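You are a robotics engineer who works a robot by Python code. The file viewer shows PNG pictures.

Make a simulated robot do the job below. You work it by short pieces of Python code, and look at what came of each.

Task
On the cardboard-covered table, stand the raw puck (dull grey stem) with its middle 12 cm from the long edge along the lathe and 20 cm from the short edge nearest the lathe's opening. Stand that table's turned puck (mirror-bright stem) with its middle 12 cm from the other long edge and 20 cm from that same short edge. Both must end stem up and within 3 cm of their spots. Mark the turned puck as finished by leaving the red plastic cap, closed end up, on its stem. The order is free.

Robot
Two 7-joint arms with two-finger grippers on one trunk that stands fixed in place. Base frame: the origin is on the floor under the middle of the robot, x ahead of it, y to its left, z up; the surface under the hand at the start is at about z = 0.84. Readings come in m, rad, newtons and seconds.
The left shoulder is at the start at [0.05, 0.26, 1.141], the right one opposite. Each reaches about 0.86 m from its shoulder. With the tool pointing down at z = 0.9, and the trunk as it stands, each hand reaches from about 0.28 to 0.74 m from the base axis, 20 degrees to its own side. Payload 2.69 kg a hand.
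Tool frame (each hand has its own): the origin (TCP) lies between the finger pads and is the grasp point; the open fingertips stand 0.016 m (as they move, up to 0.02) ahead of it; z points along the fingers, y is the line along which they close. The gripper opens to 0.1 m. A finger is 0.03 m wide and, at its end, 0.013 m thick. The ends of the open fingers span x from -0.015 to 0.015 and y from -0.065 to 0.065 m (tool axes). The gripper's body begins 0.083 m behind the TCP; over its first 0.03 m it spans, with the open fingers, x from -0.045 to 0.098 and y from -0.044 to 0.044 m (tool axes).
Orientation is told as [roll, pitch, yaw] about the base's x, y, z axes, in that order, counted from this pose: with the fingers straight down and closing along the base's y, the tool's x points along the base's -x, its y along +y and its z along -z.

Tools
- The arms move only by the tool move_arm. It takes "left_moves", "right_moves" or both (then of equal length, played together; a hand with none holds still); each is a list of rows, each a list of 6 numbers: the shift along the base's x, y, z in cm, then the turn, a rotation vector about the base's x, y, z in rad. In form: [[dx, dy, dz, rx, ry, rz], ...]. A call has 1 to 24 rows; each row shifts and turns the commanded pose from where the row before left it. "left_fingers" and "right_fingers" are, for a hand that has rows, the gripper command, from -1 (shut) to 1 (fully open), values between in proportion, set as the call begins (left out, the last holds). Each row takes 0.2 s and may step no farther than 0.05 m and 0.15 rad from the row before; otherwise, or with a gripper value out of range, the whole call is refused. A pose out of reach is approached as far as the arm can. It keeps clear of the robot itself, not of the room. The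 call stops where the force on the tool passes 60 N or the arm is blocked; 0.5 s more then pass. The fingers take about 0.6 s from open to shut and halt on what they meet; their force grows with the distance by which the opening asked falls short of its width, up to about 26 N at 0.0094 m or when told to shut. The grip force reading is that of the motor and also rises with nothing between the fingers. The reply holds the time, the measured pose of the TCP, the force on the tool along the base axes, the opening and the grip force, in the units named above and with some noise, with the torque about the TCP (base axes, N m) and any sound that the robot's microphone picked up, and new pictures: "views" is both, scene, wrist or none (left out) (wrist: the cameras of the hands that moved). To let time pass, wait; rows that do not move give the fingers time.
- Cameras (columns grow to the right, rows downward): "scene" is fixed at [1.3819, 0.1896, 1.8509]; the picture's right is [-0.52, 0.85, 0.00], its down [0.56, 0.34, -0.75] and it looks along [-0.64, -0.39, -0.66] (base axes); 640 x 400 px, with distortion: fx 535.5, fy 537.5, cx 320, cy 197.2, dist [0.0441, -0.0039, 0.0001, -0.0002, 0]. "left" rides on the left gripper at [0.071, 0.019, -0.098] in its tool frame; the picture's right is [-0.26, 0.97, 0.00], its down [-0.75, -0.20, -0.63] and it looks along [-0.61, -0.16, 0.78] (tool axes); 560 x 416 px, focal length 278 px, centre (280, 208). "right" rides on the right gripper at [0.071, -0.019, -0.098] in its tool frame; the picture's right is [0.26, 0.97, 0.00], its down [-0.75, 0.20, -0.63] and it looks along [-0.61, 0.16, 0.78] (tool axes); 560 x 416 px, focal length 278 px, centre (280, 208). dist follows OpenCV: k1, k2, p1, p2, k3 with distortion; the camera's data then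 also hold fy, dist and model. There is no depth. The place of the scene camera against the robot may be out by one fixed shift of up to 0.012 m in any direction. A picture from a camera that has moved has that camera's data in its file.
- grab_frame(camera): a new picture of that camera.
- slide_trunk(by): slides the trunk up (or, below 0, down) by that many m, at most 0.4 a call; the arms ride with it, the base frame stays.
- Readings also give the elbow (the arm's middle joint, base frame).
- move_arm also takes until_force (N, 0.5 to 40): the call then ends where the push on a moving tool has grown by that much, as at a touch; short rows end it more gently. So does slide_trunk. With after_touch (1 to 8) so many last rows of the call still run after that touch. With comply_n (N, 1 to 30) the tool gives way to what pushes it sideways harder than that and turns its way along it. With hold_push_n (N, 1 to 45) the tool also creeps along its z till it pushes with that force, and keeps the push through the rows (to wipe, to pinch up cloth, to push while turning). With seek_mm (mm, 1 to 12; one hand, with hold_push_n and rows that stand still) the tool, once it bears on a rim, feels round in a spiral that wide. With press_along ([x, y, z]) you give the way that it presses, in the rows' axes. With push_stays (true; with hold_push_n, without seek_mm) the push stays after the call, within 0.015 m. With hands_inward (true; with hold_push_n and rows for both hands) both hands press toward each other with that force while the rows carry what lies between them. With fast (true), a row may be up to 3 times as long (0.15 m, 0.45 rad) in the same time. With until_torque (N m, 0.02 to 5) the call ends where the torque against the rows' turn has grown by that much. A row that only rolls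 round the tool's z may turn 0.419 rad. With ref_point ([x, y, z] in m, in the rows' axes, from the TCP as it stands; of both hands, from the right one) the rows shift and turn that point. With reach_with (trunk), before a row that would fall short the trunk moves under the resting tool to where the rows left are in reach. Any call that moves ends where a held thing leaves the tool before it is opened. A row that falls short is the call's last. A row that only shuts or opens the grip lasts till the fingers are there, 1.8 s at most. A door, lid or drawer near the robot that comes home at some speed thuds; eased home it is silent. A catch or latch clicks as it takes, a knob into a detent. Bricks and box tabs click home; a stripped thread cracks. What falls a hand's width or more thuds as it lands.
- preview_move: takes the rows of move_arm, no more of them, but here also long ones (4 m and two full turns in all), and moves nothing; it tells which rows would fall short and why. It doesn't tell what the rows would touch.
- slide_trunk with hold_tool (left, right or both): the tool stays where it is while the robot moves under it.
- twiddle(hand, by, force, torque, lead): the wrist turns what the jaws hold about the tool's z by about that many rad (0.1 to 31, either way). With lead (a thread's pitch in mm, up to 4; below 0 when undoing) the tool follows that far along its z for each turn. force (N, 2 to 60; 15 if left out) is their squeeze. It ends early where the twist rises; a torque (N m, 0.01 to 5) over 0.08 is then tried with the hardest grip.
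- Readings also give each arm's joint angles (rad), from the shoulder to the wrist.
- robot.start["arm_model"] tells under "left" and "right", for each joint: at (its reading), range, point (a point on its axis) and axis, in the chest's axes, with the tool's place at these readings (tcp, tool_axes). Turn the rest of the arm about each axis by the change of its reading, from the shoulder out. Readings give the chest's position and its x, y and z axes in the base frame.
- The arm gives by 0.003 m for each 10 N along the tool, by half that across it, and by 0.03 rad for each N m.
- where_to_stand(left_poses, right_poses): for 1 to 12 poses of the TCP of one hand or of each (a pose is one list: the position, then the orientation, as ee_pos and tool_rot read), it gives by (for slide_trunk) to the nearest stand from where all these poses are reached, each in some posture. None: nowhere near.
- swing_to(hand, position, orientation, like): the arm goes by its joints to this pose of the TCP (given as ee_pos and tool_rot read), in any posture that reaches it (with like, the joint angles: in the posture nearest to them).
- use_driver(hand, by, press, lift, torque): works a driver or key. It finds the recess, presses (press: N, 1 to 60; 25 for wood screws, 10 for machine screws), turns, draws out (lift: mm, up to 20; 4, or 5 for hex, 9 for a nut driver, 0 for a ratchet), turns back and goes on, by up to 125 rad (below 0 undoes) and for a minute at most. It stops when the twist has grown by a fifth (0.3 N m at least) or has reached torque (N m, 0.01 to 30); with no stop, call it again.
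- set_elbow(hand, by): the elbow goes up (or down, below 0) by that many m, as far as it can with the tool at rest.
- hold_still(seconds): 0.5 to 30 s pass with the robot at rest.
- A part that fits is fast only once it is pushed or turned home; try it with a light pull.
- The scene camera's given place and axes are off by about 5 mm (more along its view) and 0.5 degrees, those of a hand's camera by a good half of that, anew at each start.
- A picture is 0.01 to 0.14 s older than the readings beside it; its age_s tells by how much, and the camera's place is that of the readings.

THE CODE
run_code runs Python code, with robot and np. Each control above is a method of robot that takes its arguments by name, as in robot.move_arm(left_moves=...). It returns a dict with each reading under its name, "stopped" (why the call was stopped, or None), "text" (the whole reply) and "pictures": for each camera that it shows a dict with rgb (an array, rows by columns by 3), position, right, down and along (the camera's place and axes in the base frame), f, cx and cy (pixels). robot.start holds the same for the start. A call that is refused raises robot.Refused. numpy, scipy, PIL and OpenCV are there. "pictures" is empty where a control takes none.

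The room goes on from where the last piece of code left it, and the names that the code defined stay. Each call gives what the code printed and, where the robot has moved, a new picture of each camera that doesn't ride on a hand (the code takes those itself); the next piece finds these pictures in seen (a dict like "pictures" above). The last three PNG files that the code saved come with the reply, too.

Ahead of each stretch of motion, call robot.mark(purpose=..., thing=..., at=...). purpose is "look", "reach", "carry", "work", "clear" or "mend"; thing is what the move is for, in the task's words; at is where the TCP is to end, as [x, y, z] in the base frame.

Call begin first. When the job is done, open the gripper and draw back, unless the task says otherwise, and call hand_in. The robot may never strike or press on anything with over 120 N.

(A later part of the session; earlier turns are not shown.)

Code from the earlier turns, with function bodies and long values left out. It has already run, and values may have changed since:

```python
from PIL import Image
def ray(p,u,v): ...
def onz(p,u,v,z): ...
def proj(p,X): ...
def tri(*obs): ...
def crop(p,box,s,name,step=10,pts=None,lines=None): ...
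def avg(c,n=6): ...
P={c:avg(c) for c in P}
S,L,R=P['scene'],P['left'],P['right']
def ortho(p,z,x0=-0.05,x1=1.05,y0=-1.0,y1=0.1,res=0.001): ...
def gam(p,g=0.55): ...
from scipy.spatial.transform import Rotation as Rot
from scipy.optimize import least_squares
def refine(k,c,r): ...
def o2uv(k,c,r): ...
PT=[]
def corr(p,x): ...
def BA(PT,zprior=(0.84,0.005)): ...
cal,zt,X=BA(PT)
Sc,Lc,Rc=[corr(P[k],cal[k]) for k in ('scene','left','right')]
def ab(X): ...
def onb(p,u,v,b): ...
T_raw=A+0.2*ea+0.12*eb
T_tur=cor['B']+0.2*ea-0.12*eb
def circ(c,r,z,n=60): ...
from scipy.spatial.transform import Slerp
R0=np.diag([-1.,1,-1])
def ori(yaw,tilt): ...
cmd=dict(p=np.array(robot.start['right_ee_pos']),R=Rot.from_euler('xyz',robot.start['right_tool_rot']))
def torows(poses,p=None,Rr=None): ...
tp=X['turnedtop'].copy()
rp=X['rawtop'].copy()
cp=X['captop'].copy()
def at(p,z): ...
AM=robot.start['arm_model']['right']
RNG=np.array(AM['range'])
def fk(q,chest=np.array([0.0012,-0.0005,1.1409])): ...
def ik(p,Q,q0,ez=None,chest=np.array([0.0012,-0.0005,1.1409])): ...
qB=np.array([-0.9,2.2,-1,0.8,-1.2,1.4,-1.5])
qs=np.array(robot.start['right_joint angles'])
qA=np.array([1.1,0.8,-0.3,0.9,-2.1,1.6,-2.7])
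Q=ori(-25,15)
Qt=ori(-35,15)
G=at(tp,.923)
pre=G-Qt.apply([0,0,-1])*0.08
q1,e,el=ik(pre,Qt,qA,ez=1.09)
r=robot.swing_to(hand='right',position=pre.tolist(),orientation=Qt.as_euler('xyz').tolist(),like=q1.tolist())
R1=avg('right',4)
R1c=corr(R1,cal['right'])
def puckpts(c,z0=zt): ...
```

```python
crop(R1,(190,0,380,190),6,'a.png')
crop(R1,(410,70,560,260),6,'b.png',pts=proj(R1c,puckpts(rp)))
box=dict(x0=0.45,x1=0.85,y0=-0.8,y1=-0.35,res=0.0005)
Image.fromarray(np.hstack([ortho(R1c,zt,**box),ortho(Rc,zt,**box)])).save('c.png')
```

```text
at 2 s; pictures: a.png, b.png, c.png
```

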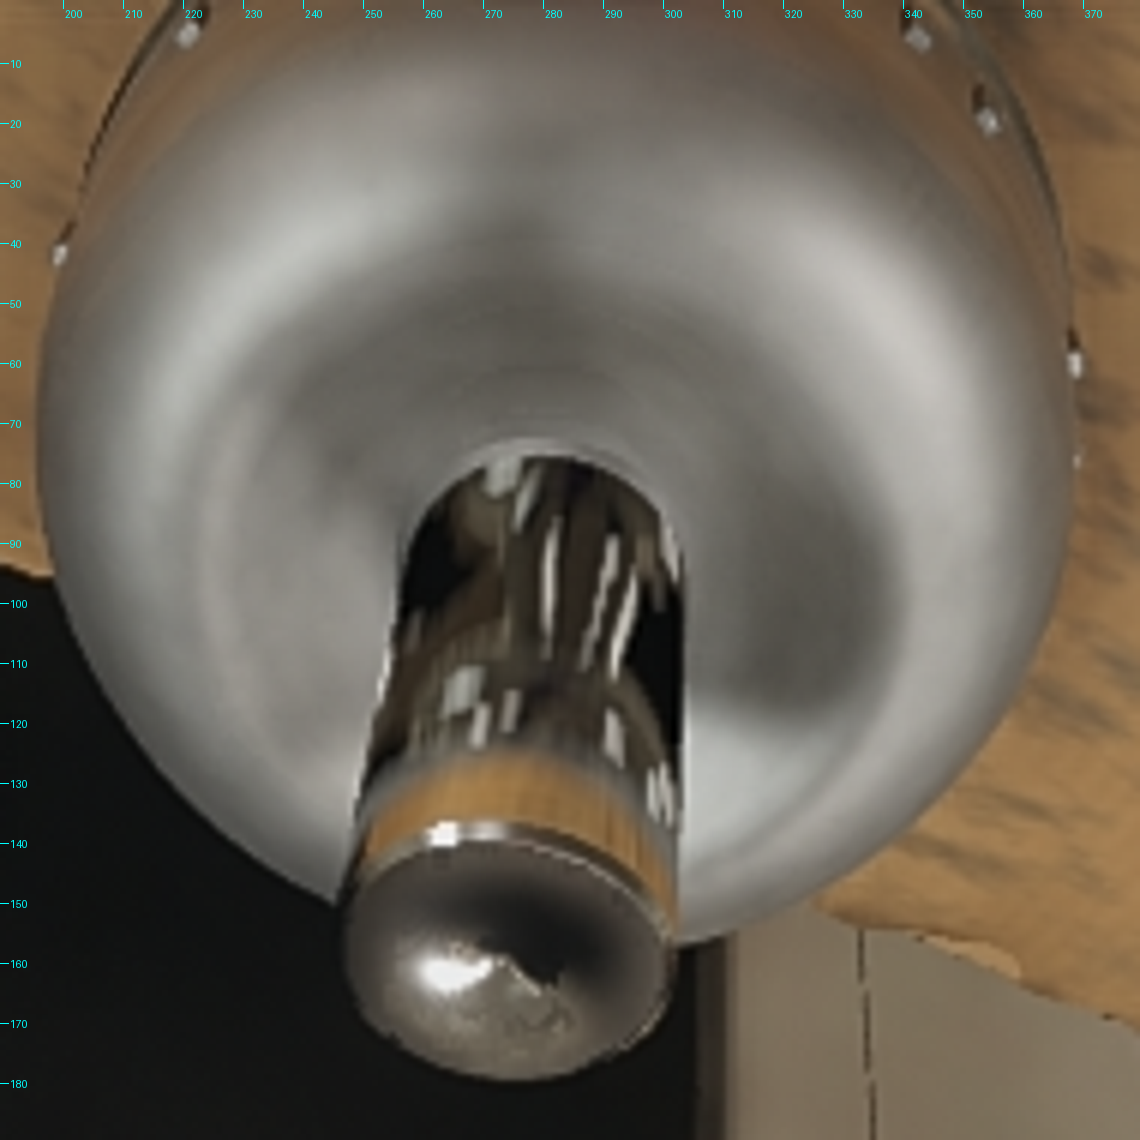

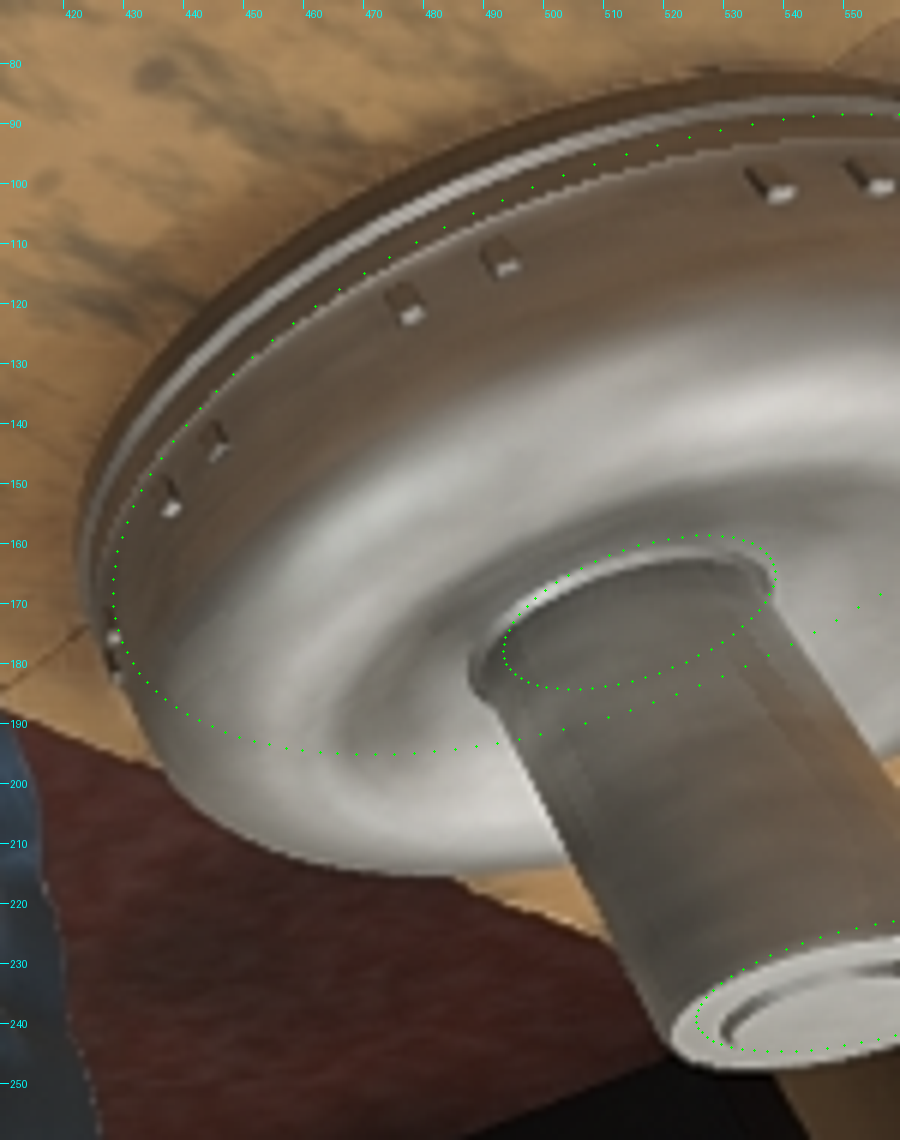

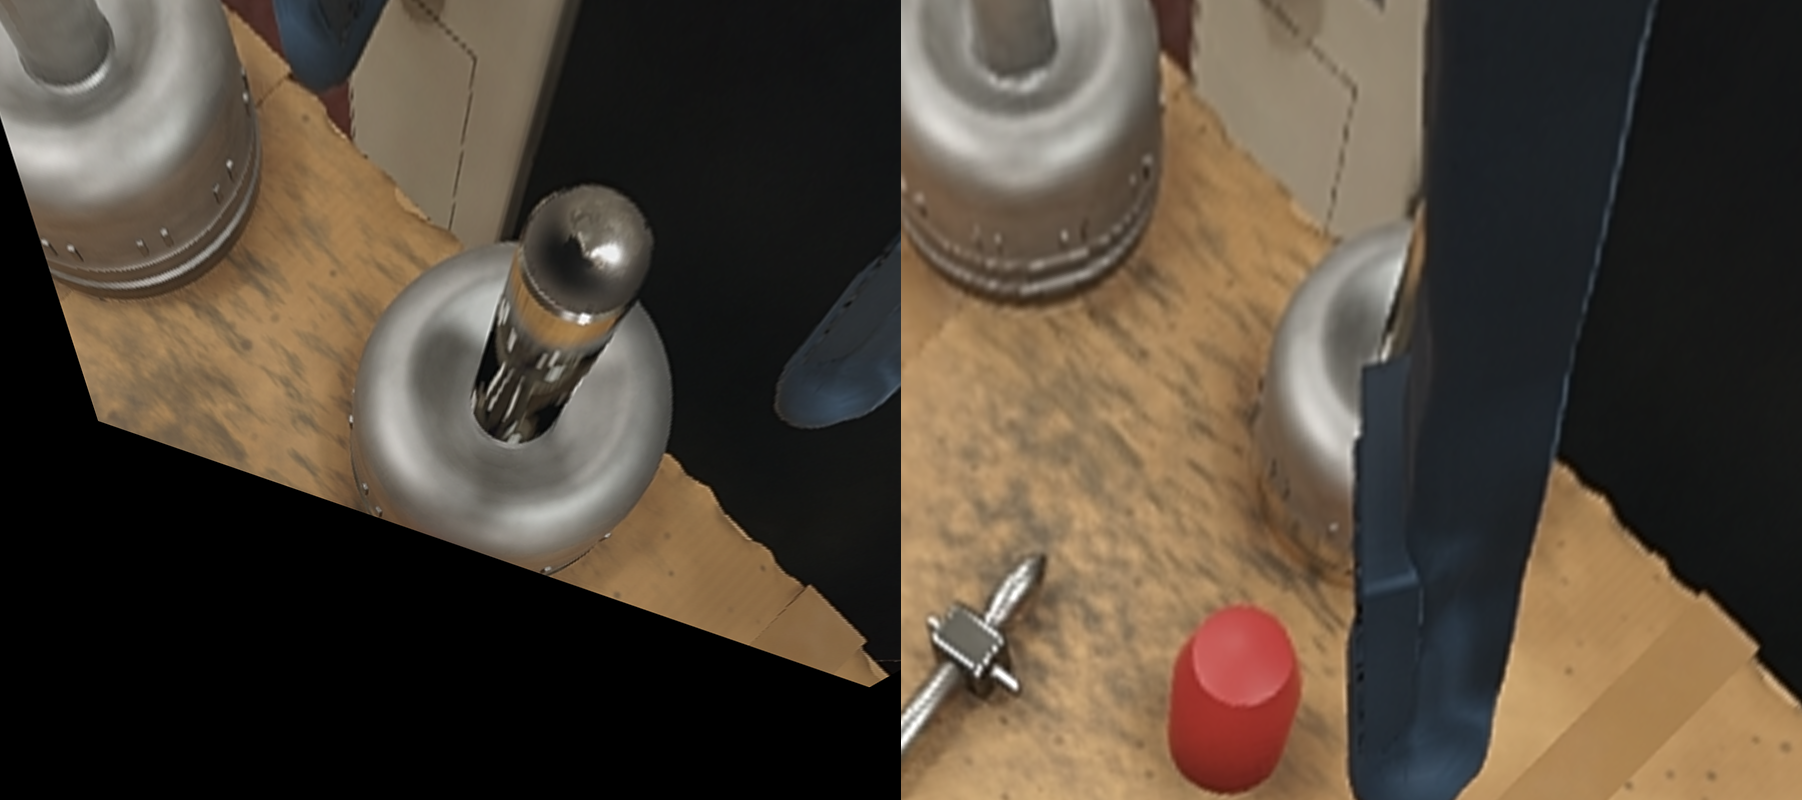

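```python
def bo(pc,c,r,box=box): return proj(pc,np.array([box['x1']-r*box['res'],box['y1']-c*box['res'],zt]))[0]
byname={t['name']:t for t in PT}
byname['turnedtop']['obs'].append(('right',R1,274.2,159.7))
byname['rawtop']['obs'].append(('right',R1,551,236.5))
for n,(a,b) in dict(e1=((809,585),(802,591)),e2=((730,595),(722,602)),e3=((695,523),(685,528))).items():
    PT.append(dict(name=n,plane=True,obs=[('right',R1,*bo(R1c,*a)),('right',R,*bo(Rc,*b))],sig=0.6))
cal,zt,X=BA(PT)
Sc,Lc,Rc=[corr(P[k],cal[k]) for k in ('scene','left','right')]; R1c=corr(R1,cal['right'])
cor={n:onz(Sc,*uv,zt) for n,uv in dict(A=(186,130.7),B=(324.8,112.2),C=(430,341.5),D=(213.5,389.5)).items()}
print(cor)
A=cor['A']; ea=((cor['D']-cor['A'])+(cor['C']-cor['B'])); ea/=np.linalg.norm(ea); eb=np.array([-ea[1],ea[0],0])
T_raw=A+0.2*ea+0.12*eb; T_tur=cor['B']+0.2*ea-0.12*eb; print(T_raw,T_tur)
print(onz(R1,274.2,159.7,0.954),onz(R1c,274.2,159.7,0.954))
```

```text
d0 [ 0.8931 -0.2137  0.8404] [[0.0, -0.2], [0.0, 0.2], [0.0, 0.1]]
d1 [ 0.8822 -0.2443  0.8406] [[-0.1, 0.1], [0.1, -0.2], [-0.1, -0.2]]
d2 [ 0.81   -0.1567  0.8406] [[-0.2, 0.2], [-0.1, -0.2], [0.2, -0.2]]
d3 [ 0.7536 -0.221   0.8405] [[0.0, 0.0], [0.0, -0.0], [-0.1, -0.1]]
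d4 [ 0.7173 -0.2465  0.8405] [[0.0, 0.0], [0.0, 0.0], [-0.0, -0.1]]
d5 [ 0.724  -0.1451  0.8405] [[-0.0, 0.0], [-0.0, 0.0], [0.1, -0.1]]
d6 [ 0.7683 -0.0986  0.8404] [[0.0, -0.0], [0.0, 0.1]]
d7 [ 0.7548 -0.0787  0.8404] [[0.0, -0.0], [-0.0, 0.0]]
d8 [ 0.364  -0.4881  0.8405] [[-0.1, -0.1], [0.1, -0.1], [-0.1, -0.0]]
d9 [ 0.4196 -0.5674  0.8405] [[1.1, 0.8], [-0.1, -0.1], [-0.2, 0.1]]
d10 [ 0.3884 -0.7759  0.8405] [[-0.2, -0.0], [0.1, -0.1]]
d11 [ 0.4493 -0.7541  0.8405] [[-0.0, 0.1], [0.0, -0.0]]
d12 [ 0.3126 -0.6737  0.8405] [[-0.1, 0.1], [0.0, -0.0]]
d13 [ 0.4715 -0.3148  0.8403] [[0.1, -0.2], [-0.2, 0.1], [0.2, 0.4]]
C [0.6861 0.0478 0.8405] [[0.2, 0.1], [-0.2, -0.0]]
D [ 1.0168 -0.2837  0.8404] [[0.0, -0.2], [-0.2, 0.8], [0.4, 0.5]]
tape1 [ 0.5282 -0.2166  0.8404] [[-0.0, -0.5], [0.0, 0.1], [0.1, 0.2]]
captop [ 0.481  -0.5151  0.8951] [[-0.2, 0.1], [-0.1, -0.1], [0.1, 0.0]]
turnedtop [ 0.6192 -0.5932  0.9564] [[0.1, -0.4], [0.6, 0.3], [-0.1, -0.1]]
rawtop [ 0.7611 -0.4136  0.9539] [[0.4, -0.1], [0.3, 0.2], [-0.2, 0.0]]
e1 [ 0.5548 -0.7546  0.8404] [[-0.0, -0.1], [-0.1, 0.2]]
e2 [ 0.5498 -0.7149  0.8404] [[0.1, -0.2], [-0.3, 0.4]]
e3 [ 0.5858 -0.6973  0.8405] [[0.3, -0.1], [-0.9, -0.2]]
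{'scene': array([ 0.0005, -0.0014, -0.0018, -0.0073,  0.0002, -0.0001]), 'left': array([-0.0026,  0.0009,  0.0007, -0.0062, -0.0021,  0.0009]), 'right': array([ 0.0012, -0.002 , -0.0033, -0.0037, -0.0003, -0.0045])} 0.8404597966847097
{'A': array([ 0.35639664, -0.95081278,  0.8404598 ]), 'B': array([ 0.02192321, -0.6179397 ,  0.8404598 ]), 'C': array([0.68597646, 0.04739993, 0.8404598 ]), 'D': array([ 1.01729191, -0.28331749,  0.8404598 ])}
[ 0.41229352 -0.72437176  0.8404598 ] [ 0.24802853 -0.56069999  0.8404598 ]
[ 0.62352558 -0.59595949  0.954     ] [ 0.62138019 -0.5941566   0.954     ]
at 2 s; pictures: none, as the robot has not moved
```

```python
def path(way,Q1,n,ease=(True,True),rs=(0,1)):
    """smooth path from the commanded pose through way points; n rows"""
    W=np.array([cmd['p']]+[np.array(w) for w in way],float)
    from scipy.interpolate import BSpline
    k=min(2,len(W)-1); kn=np.concatenate([np.zeros(k),np.linspace(0,1,len(W)-k+1),np.ones(k)])
    D=BSpline(kn,W,k)(np.linspace(0,1,600)); s=np.concatenate([[0],np.cumsum(np.linalg.norm(np.diff(D,axis=0),axis=1))]); s/=max(s[-1],1e-9)
    t=np.arange(1,n+1)/n
    if ease==(True,True): u=(1-np.cos(np.pi*t))/2
    elif ease==(True,False): u=1-np.cos(np.pi*t/2)
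    elif ease==(False,True): u=np.sin(np.pi*t/2)
    else: u=t
    u=0.85*u+0.15*t
    sl=Slerp([0,1],Rot.concatenate([cmd['R'],Q1]))
    return [(np.array([np.interp(x,s,D[:,i]) for i in range(3)]),sl(float(np.clip((x-rs[0])/(rs[1]-rs[0]),0,1)))) for x in u]
def show(r):
    print('stopped:',r['stopped']); print('\n'.join(l for l in r['text'].split('\n') if not l.startswith(('left_','chest axes','trunk'))))
def go(poses,**kw):
    r=robot.move_arm(right_moves=torows(poses),**kw)
    if r['stopped'] is None: cmd.update(p=np.array(poses[-1][0]),R=poses[-1][1])
    else: cmd.update(p=np.array(r['right_ee_pos']),R=Rot.from_euler('xyz',r['right_tool_rot']))
    show(r); return r
def stay(n=1): return [(cmd['p'].copy(),cmd['R'])]*n
tp=np.array([0.6202,-0.5937,0.955]); rp=X['rawtop'].copy(); cp=X['captop'].copy()
G=at(tp,0.924)
robot.mark(purpose='reach',thing='turned puck',at=G.tolist())
r=go(path([G],Qt,5))
R2=avg('right',2); crop(R2,(0,0,560,416),2,'a.png',step=20,pts=proj(corr(R2,cal['right']),puckpts(tp,zt)))
if r['stopped'] is None:
    r=go(stay(1),right_fingers=-1)
    R3=avg('right',2); crop(R3,(0,0,560,416),2,'b.png',step=20,pts=proj(corr(R3,cal['right']),puckpts(tp,zt)))
```

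```text
stopped: None
time_s: 3.9
right_ee_pos: [0.6191, -0.5938, 0.9242]
right_tool_rot: [0.002, -0.263, -0.609]
right_ft_force: [0.1, 0.5, 0.9]
right_torque: [0.03, 0.01, 0.03]
right_gripper_width: 0.0999
right_gripper_force: 0.1
right_joint angles: [1.185, 0.848, -0.756, 0.855, -2.222, 1.536, -2.697]
right_elbow: [0.268, -0.4991, 1.0689]
right joints allow a turn about the tool's z of: [5.934, -0.349]
chest position: [-0.0004, 0.0008, 1.1414]
stopped: None
time_s: 5.7
right_ee_pos: [0.6187, -0.5939, 0.9241]
right_tool_rot: [0.002, -0.261, -0.612]
right_ft_force: [-1.2, 0.6, -1.1]
right_mean force: [-0.45, 0.34, -0.06]
right_torque: [0.04, 0.01, 0.01]
right_gripper_width: 0.036
right_gripper_force: 25.5
right_joint angles: [1.183, 0.852, -0.756, 0.859, -2.22, 1.536, -2.693]
right_elbow: [0.2657, -0.4983, 1.0689]
right joints allow a turn about the tool's z of: [5.934, -0.349]
chest position: [-0.0003, 0.0007, 1.1414]
at 6 s; pictures: scene, a.png, b.png
```

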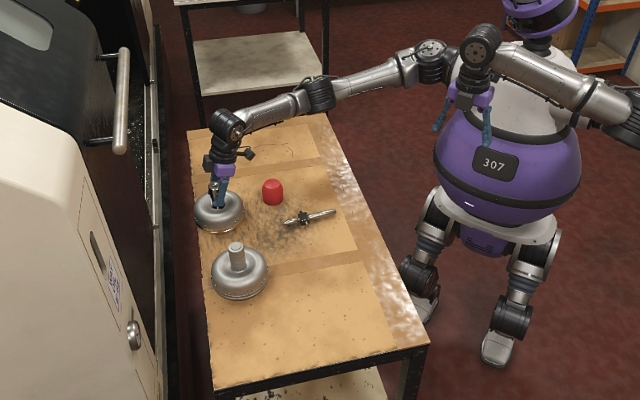

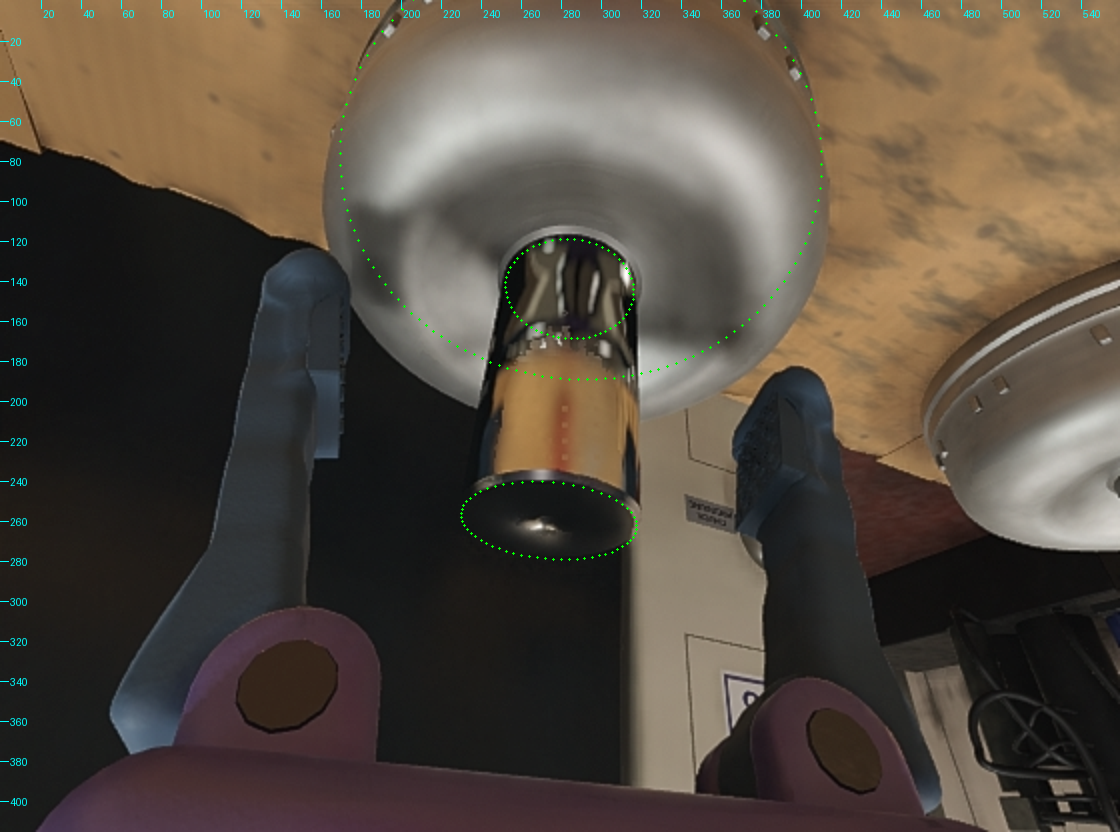

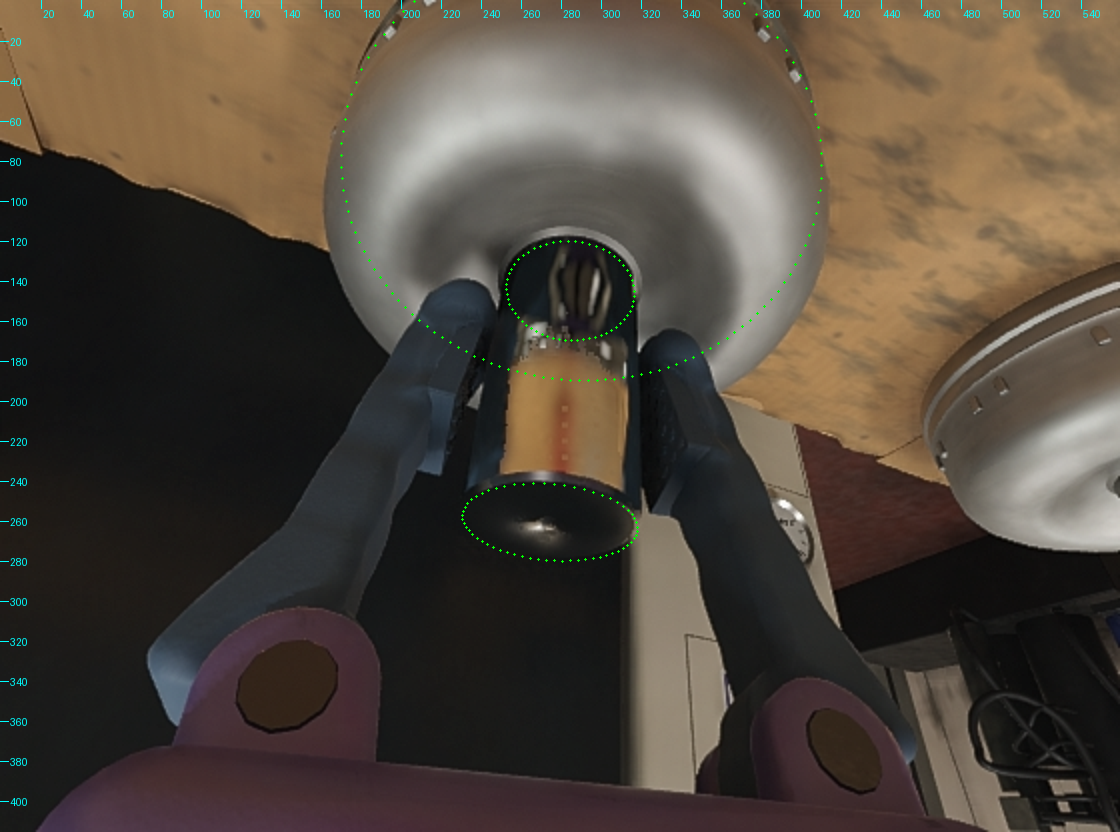

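```python
robot.mark(purpose='carry',thing='turned puck',at=at(T_tur,0.924).tolist())
r=go(path([at(tp,0.945),at(tp,0.959)+0.01*eb-0.005*ea],Qt,4))
R4=avg('right',2); crop(R4,(0,0,560,416),2,'a.png',step=20)
```

```text
stopped: None
time_s: 6.8
right_ee_pos: [0.6096, -0.5905, 0.9588]
right_tool_rot: [0.002, -0.26, -0.612]
right_ft_force: [1.1, -1.0, -7.9]
right_torque: [0.01, 0.0, 0.01]
right_gripper_width: 0.036
right_gripper_force: 26.4
right_joint angles: [1.216, 0.892, -0.754, 0.946, -2.203, 1.62, -2.663]
right_elbow: [0.2569, -0.5047, 1.0763]
right joints allow a turn about the tool's z of: [5.934, -0.349]
chest position: [0.0005, -0.0002, 1.1416]
at 7 s; pictures: scene, a.png
```

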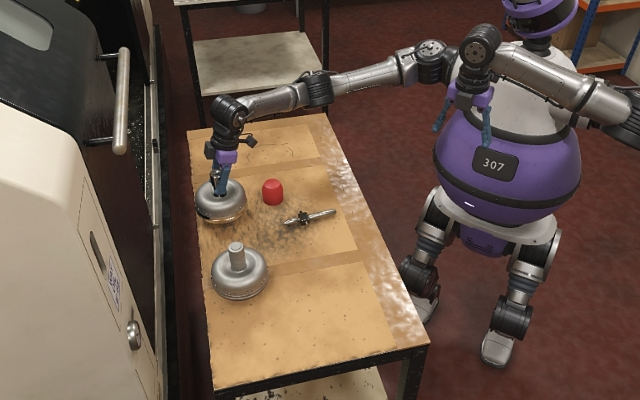

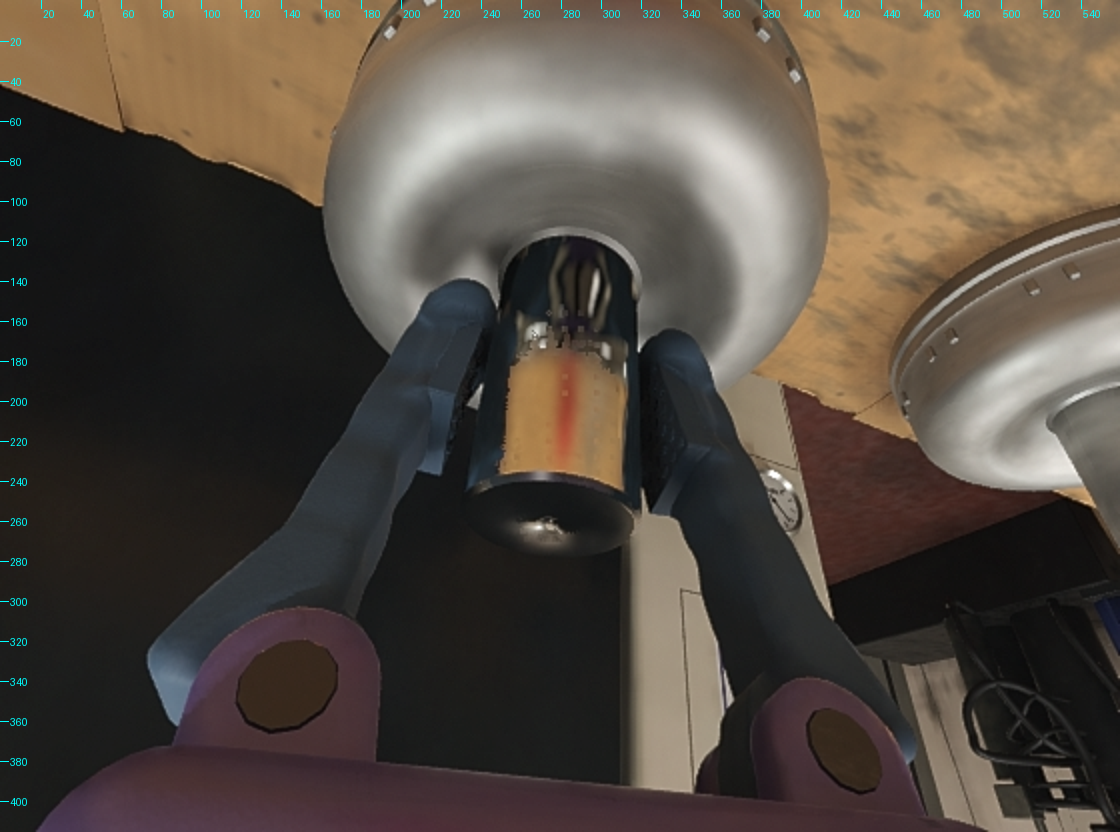

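```python
def tab(a,b,z): return at(A+a*ea+b*eb,z)
Qt2=ori(-45,15)
ps=path([tab(0.33,0.13,1.0),at(T_tur,1.0)-0.02*eb+0.005*ea,at(T_tur,0.931)],Qt2,15)
for p_,_ in ps: print(ab(p_),'gap to cap',round(np.linalg.norm((p_-cp)[:2])-0.07-0.029,3),'bottom',round(p_[2]-0.924+zt,3))
pv=robot.preview_move(right_moves=torows(ps)); print(pv['text'], max(np.linalg.norm(x[:3]) for x in torows(ps)))
if 'every row' in pv['text']:
    r=go(ps)
    R5=avg('right',3); crop(R5,(0,0,560,416),2,'a.png',step=20)
```

```text
[0.428 0.078 0.962] gap to cap 0.045 bottom 0.878
[0.415 0.085 0.966] gap to cap 0.036 bottom 0.883
[0.398 0.096 0.973] gap to cap 0.023 bottom 0.889
[0.375 0.112 0.98 ] gap to cap 0.01 bottom 0.896
[0.351 0.132 0.987] gap to cap -0.001 bottom 0.904
[0.324 0.157 0.993] gap to cap -0.004 bottom 0.91
[0.299 0.186 0.998] gap to cap 0.004 bottom 0.914
[0.276 0.219 1.   ] gap to cap 0.022 bottom 0.916
[0.255 0.252 0.999] gap to cap 0.047 bottom 0.916
[0.236 0.283 0.994] gap to cap 0.074 bottom 0.911
[0.221 0.31  0.984] gap to cap 0.099 bottom 0.9
[0.21  0.33  0.968] gap to cap 0.119 bottom 0.885
[0.203 0.343 0.952] gap to cap 0.131 bottom 0.868
[0.201 0.349 0.938] gap to cap 0.136 bottom 0.855
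[0.2   0.352 0.931] gap to cap 0.138 bottom 0.847
every row is in reach 3.979300167353225
stopped: stopped in row 11 (right hand): the held thing left the tool; the commanded pose is now the measured one
time_s: 9.6
right_ee_pos: [0.3059, -0.5792, 0.9891]
right_tool_rot: [-0.002, -0.259, -0.748]
right_ft_force: [0.4, -0.1, 0.1]
right_torque: [0.02, -0.04, 0.01]
right_gripper_width: 0.0
right_gripper_force: 24.9
right_joint angles: [0.78, 2.082, -0.913, 2.093, -1.497, 1.178, -2.231]
right_elbow: [-0.0426, -0.5556, 1.2566]
right joints allow a turn about the tool's z of: [5.236, -0.698]
chest position: [0.0004, -0.0005, 1.1402]
stopped in row 11 (right hand): the held thing left the tool; the commanded pose is now the measured one
at 10 s; pictures: scene, a.png
```

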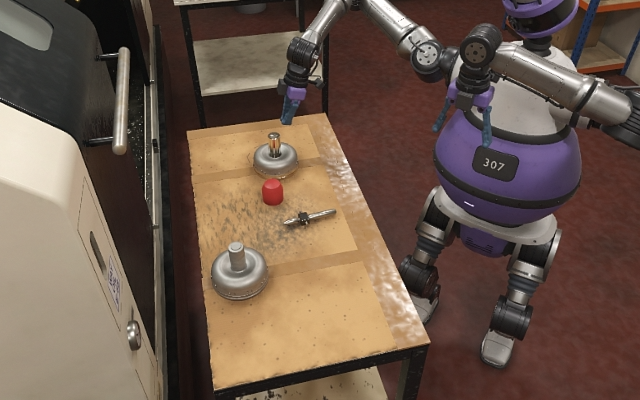

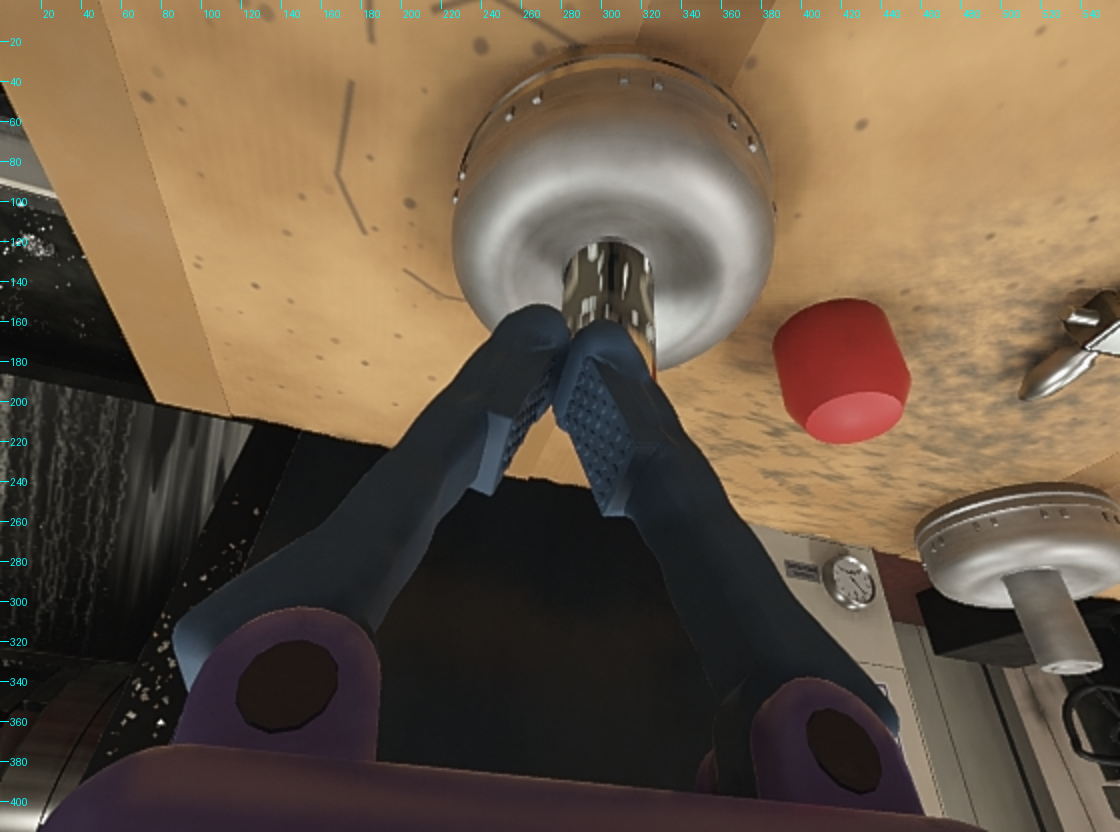

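```python
S2=avg('scene',6); S2c=corr(S2,cal['scene']); R5c=corr(R5,cal['right'])
t2=onz(S2c,274.3,135.3,0.955); print(t2, onz(R5c,303,137,zt+0.046))
W=np.vstack([puckpts(t2,zt),circ(cp,0.0205,cp[2]),circ(cp,0.0285,zt)])
crop(S2,(230,100,330,215),9,'a.png',pts=proj(S2c,W))
crop(R5,(190,0,480,280),4,'b.png',pts=proj(R5c,W))
crop(gam(R4,0.5),(180,90,390,300),5,'c.png')
```

```text
[ 0.35672325 -0.58875976  0.955     ] [ 0.35548203 -0.59200839  0.8864598 ]
at 10 s; pictures: a.png, b.png, c.png
```

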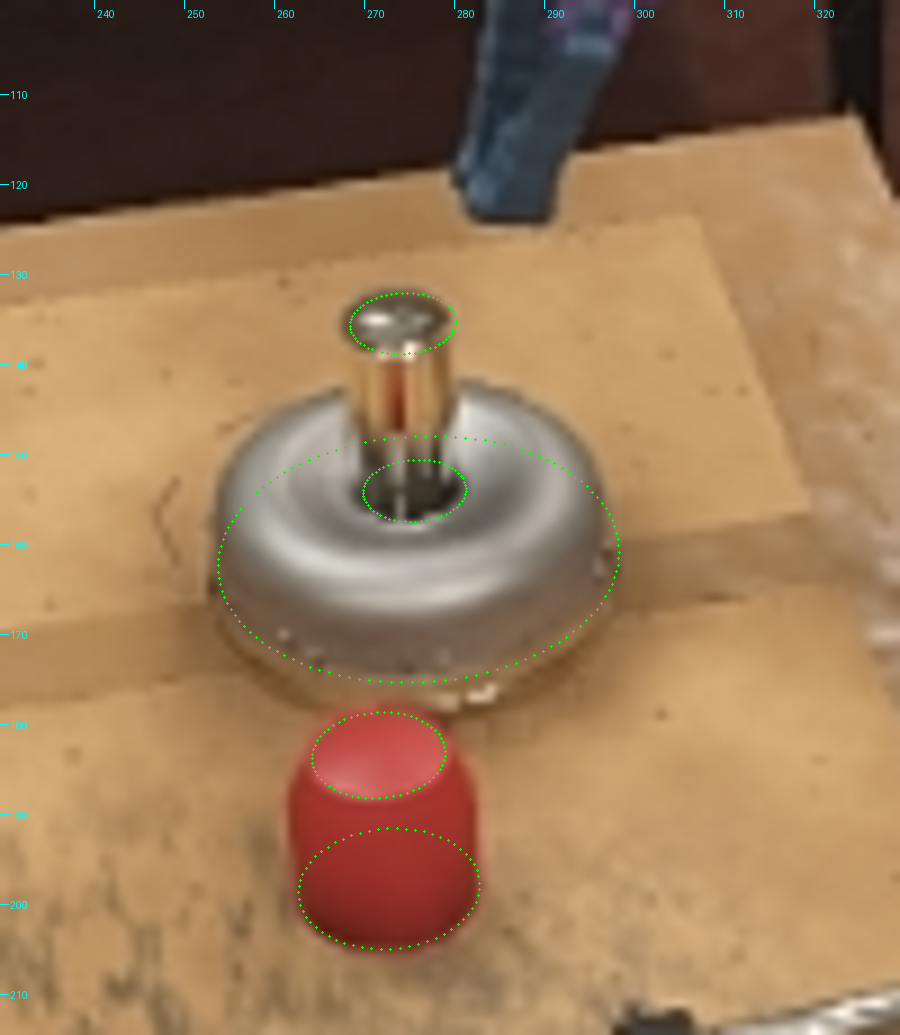

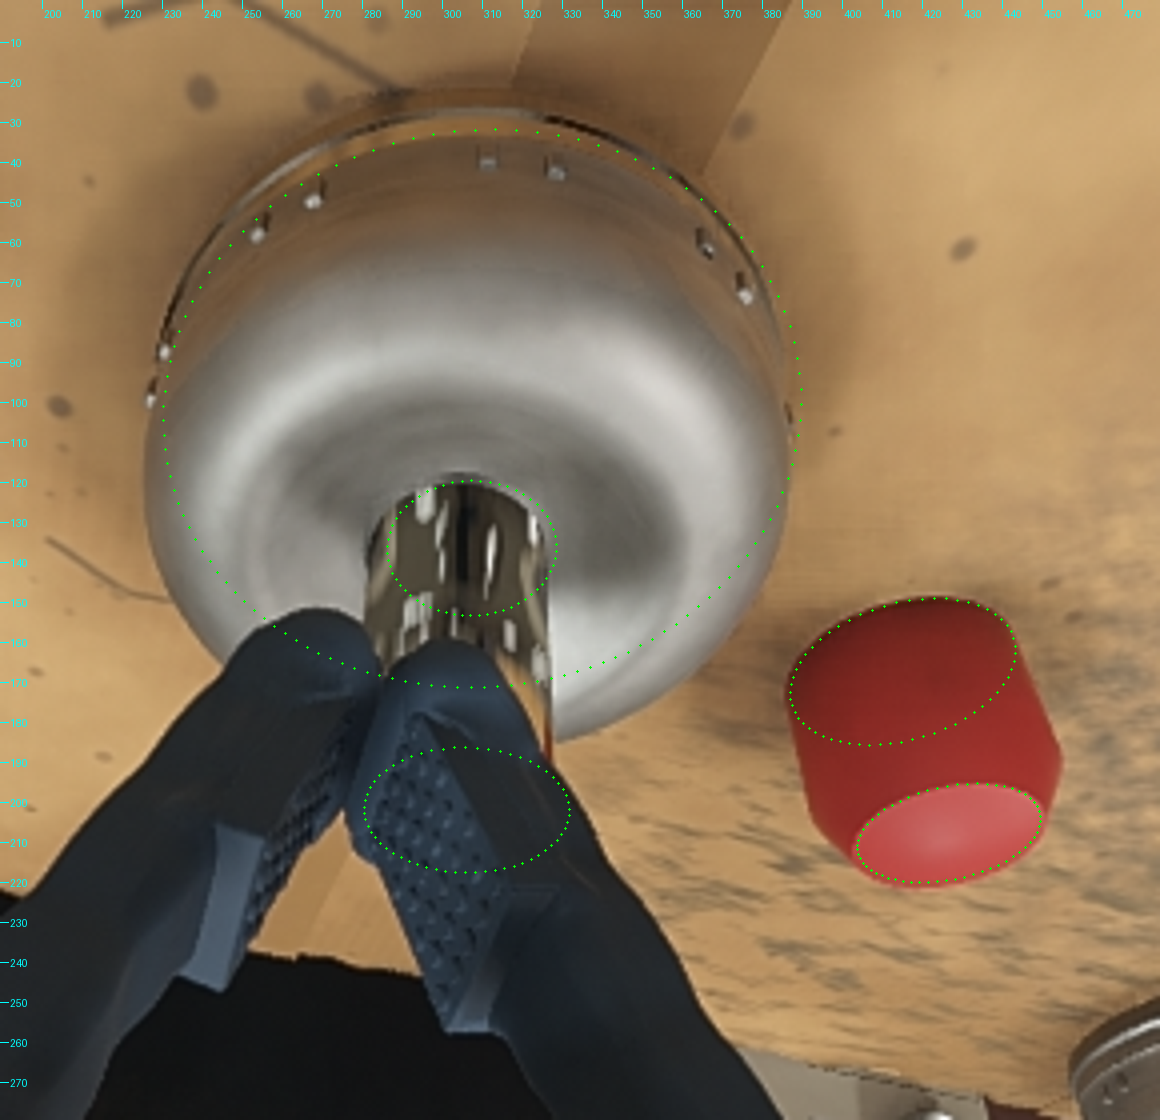

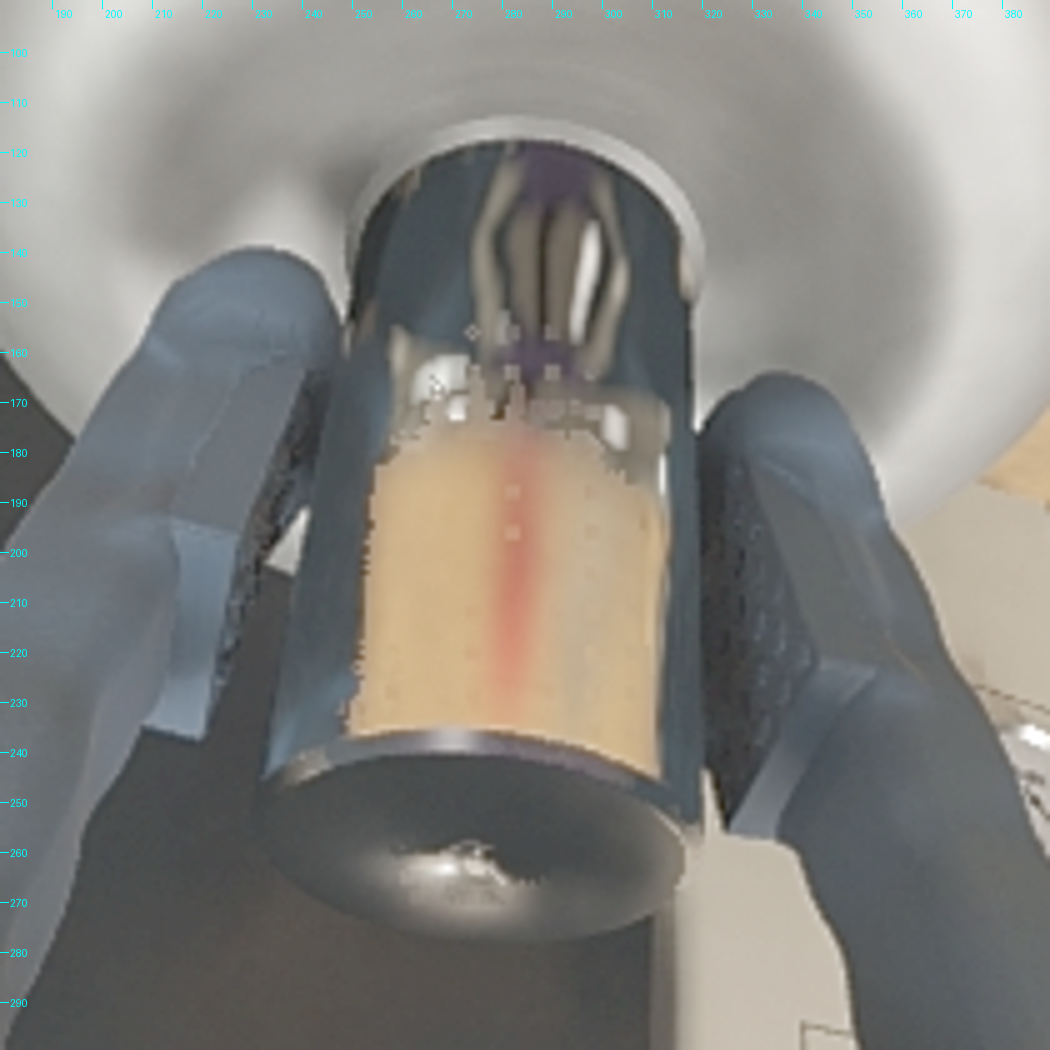

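```python
t2=np.array([0.3553,-0.5913,0.955]); Qv=ori(-43,0); G=at(t2,0.918)
robot.mark(purpose='mend',thing='turned puck',at=G.tolist())
ps=path([at(t2,0.995),at(t2,0.97),G],Qv,9,rs=(0,0.65))
print([np.round(p_,3).tolist() for p_,_ in ps]); print(robot.preview_move(right_moves=torows(ps))['text'])
r=go(ps,right_fingers=0.5)
R6=avg('right',2); crop(R6,(0,0,560,416),2,'a.png',step=20,pts=proj(corr(R6,cal['right']),puckpts(t2,zt)))
if r['stopped'] is None and np.linalg.norm(r['right_ft_force'])<4:
    r=go(stay(1),right_fingers=-1)
    R7=avg('right',2); crop(R7,(0,0,560,416),2,'b.png',step=20)
```

```text
[[0.311, -0.58, 0.99], [0.321, -0.583, 0.991], [0.336, -0.587, 0.991], [0.353, -0.591, 0.987], [0.355, -0.591, 0.968], [0.355, -0.591, 0.949], [0.355, -0.591, 0.934], [0.355, -0.591, 0.923], [0.355, -0.591, 0.918]]
every row is in reach
stopped: None
time_s: 12.5
right_ee_pos: [0.3563, -0.591, 0.9188]
right_tool_rot: [0.006, 0.002, -0.745]
right_ft_force: [0.3, -0.1, -0.4]
right_torque: [-0.02, -0.02, 0.02]
right_gripper_width: 0.0749
right_gripper_force: 0.1
right_joint angles: [0.593, 1.731, -0.771, 1.733, -1.463, 1.377, -2.346]
right_elbow: [0.0396, -0.5886, 1.1813]
right joints allow a turn about the tool's z of: [5.236, -0.524]
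chest position: [0.0005, -0.0005, 1.1401]
stopped: None
time_s: 13.3
right_ee_pos: [0.3564, -0.591, 0.9187]
right_tool_rot: [0.006, 0.002, -0.747]
right_ft_force: [0.2, -0.5, -0.6]
right_mean force: [0.05, 0.15, 0.19]
right_torque: [0.0, 0.03, -0.01]
right_gripper_width: 0.0358
right_gripper_force: 26.3
right_joint angles: [0.593, 1.731, -0.771, 1.733, -1.463, 1.377, -2.346]
right_elbow: [0.0396, -0.5886, 1.1813]
right joints allow a turn about the tool's z of: [5.236, -0.524]
chest position: [0.0005, -0.0005, 1.1401]
at 13 s; pictures: scene, a.png, b.png
```

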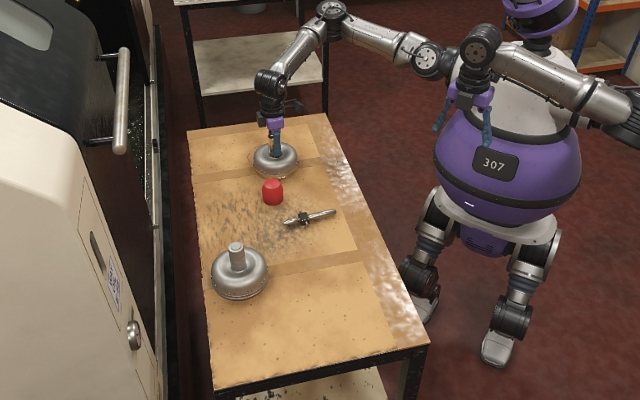

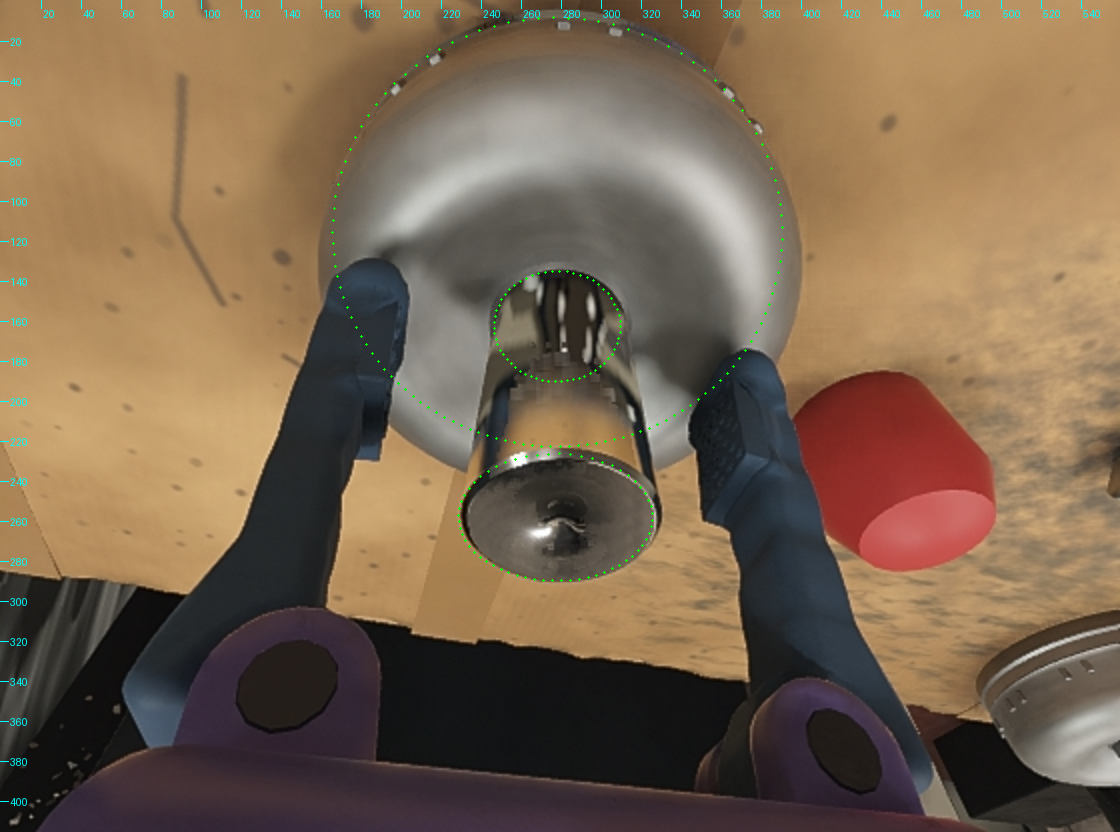

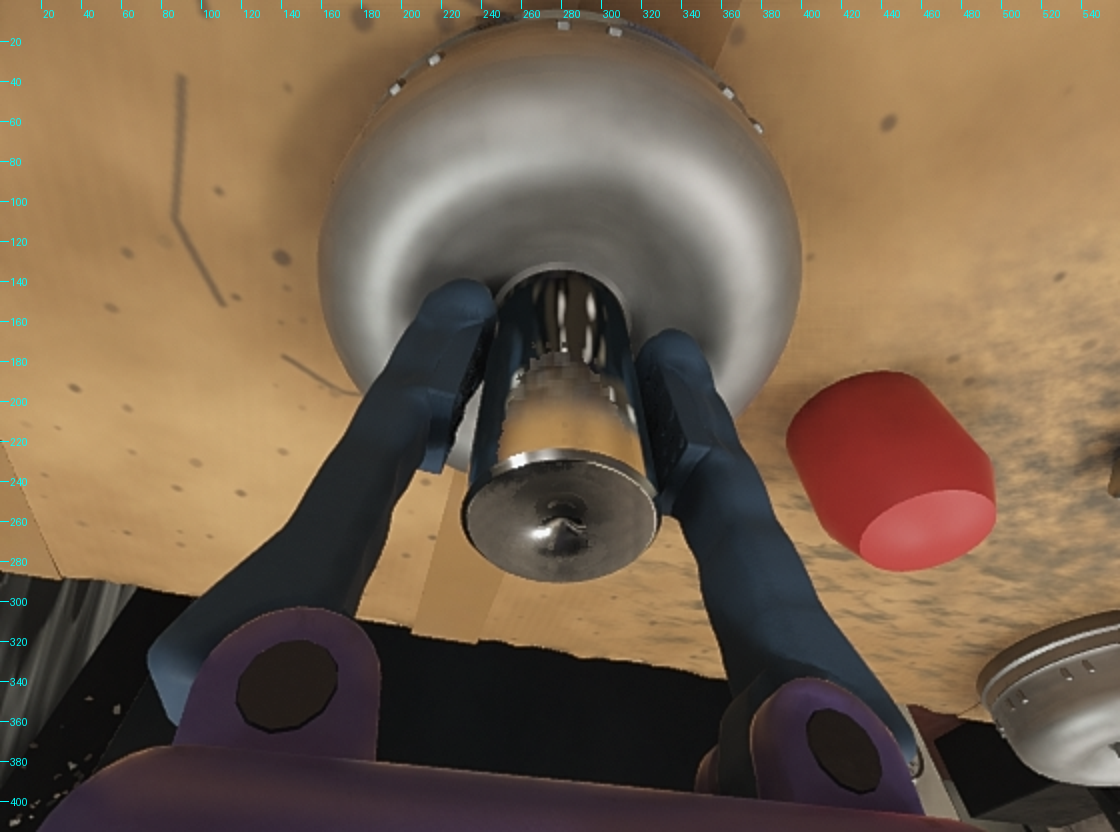

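```python
robot.mark(purpose='carry',thing='turned puck',at=at(T_tur,0.918).tolist())
ps=path([at(t2,0.94),at(T_tur,0.94),at(T_tur,0.923)],Qv,10)
print(robot.preview_move(right_moves=torows(ps))['text'])
r=go(ps)
R8=avg('right',2); crop(R8,(0,0,560,416),2,'a.png',step=20)
if r['stopped'] is None and r['right_ft_force'][2]<-5:
    r=go(path([at(T_tur,0.914)],Qv,3,ease=(False,False)),until_force=5)
    R9=avg('right',3); R9c=corr(R9,cal['right'])
    E=np.vstack([np.linspace(cor['A'],cor['A']+0.35*eb,40),np.linspace(cor['A'],cor['D'],60)])
    crop(R9,(0,0,560,416),2,'b.png',step=20,pts=proj(R9c,np.vstack([puckpts(T_tur,zt),E])))
```

```text
every row is in reach
stopped: None
time_s: 15.7
right_ee_pos: [0.2485, -0.5609, 0.921]
right_tool_rot: [0.006, 0.003, -0.745]
right_ft_force: [0.1, 0.1, -8.1]
right_torque: [-0.02, 0.01, 0.0]
right_gripper_width: 0.0358
right_gripper_force: 26.3
right_joint angles: [0.679, 2.115, -1.08, 2.093, -1.335, 1.098, -2.363]
right_elbow: [-0.0374, -0.5524, 1.2705]
right joints allow a turn about the tool's z of: [5.934, -0.524]
chest position: [-0.001, -0.0008, 1.1417]
stopped: stopped in row 3 (right hand): the force on the tool changed by as much as was asked; the commanded pose now lies on the row's line, as far along as the tool got
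time_s: 16.9
right_ee_pos: [0.2481, -0.5611, 0.9179]
right_tool_rot: [0.006, 0.003, -0.745]
right_ft_force: [0.1, -0.9, -7.8]
right_torque: [0.02, -0.05, -0.01]
right_gripper_width: 0.0358
right_gripper_force: 26.3
right_joint angles: [0.674, 2.11, -1.087, 2.091, -1.342, 1.087, -2.361]
right_elbow: [-0.0418, -0.5516, 1.2634]
right joints allow a turn about the tool's z of: [5.934, -0.524]
chest position: [-0.001, -0.0007, 1.1417]
stopped in row 3 (right hand): the force on the tool changed by as much as was asked; the commanded pose now lies on the row's line, as far along as the tool got
at 17 s; pictures: scene, a.png, b.png
```

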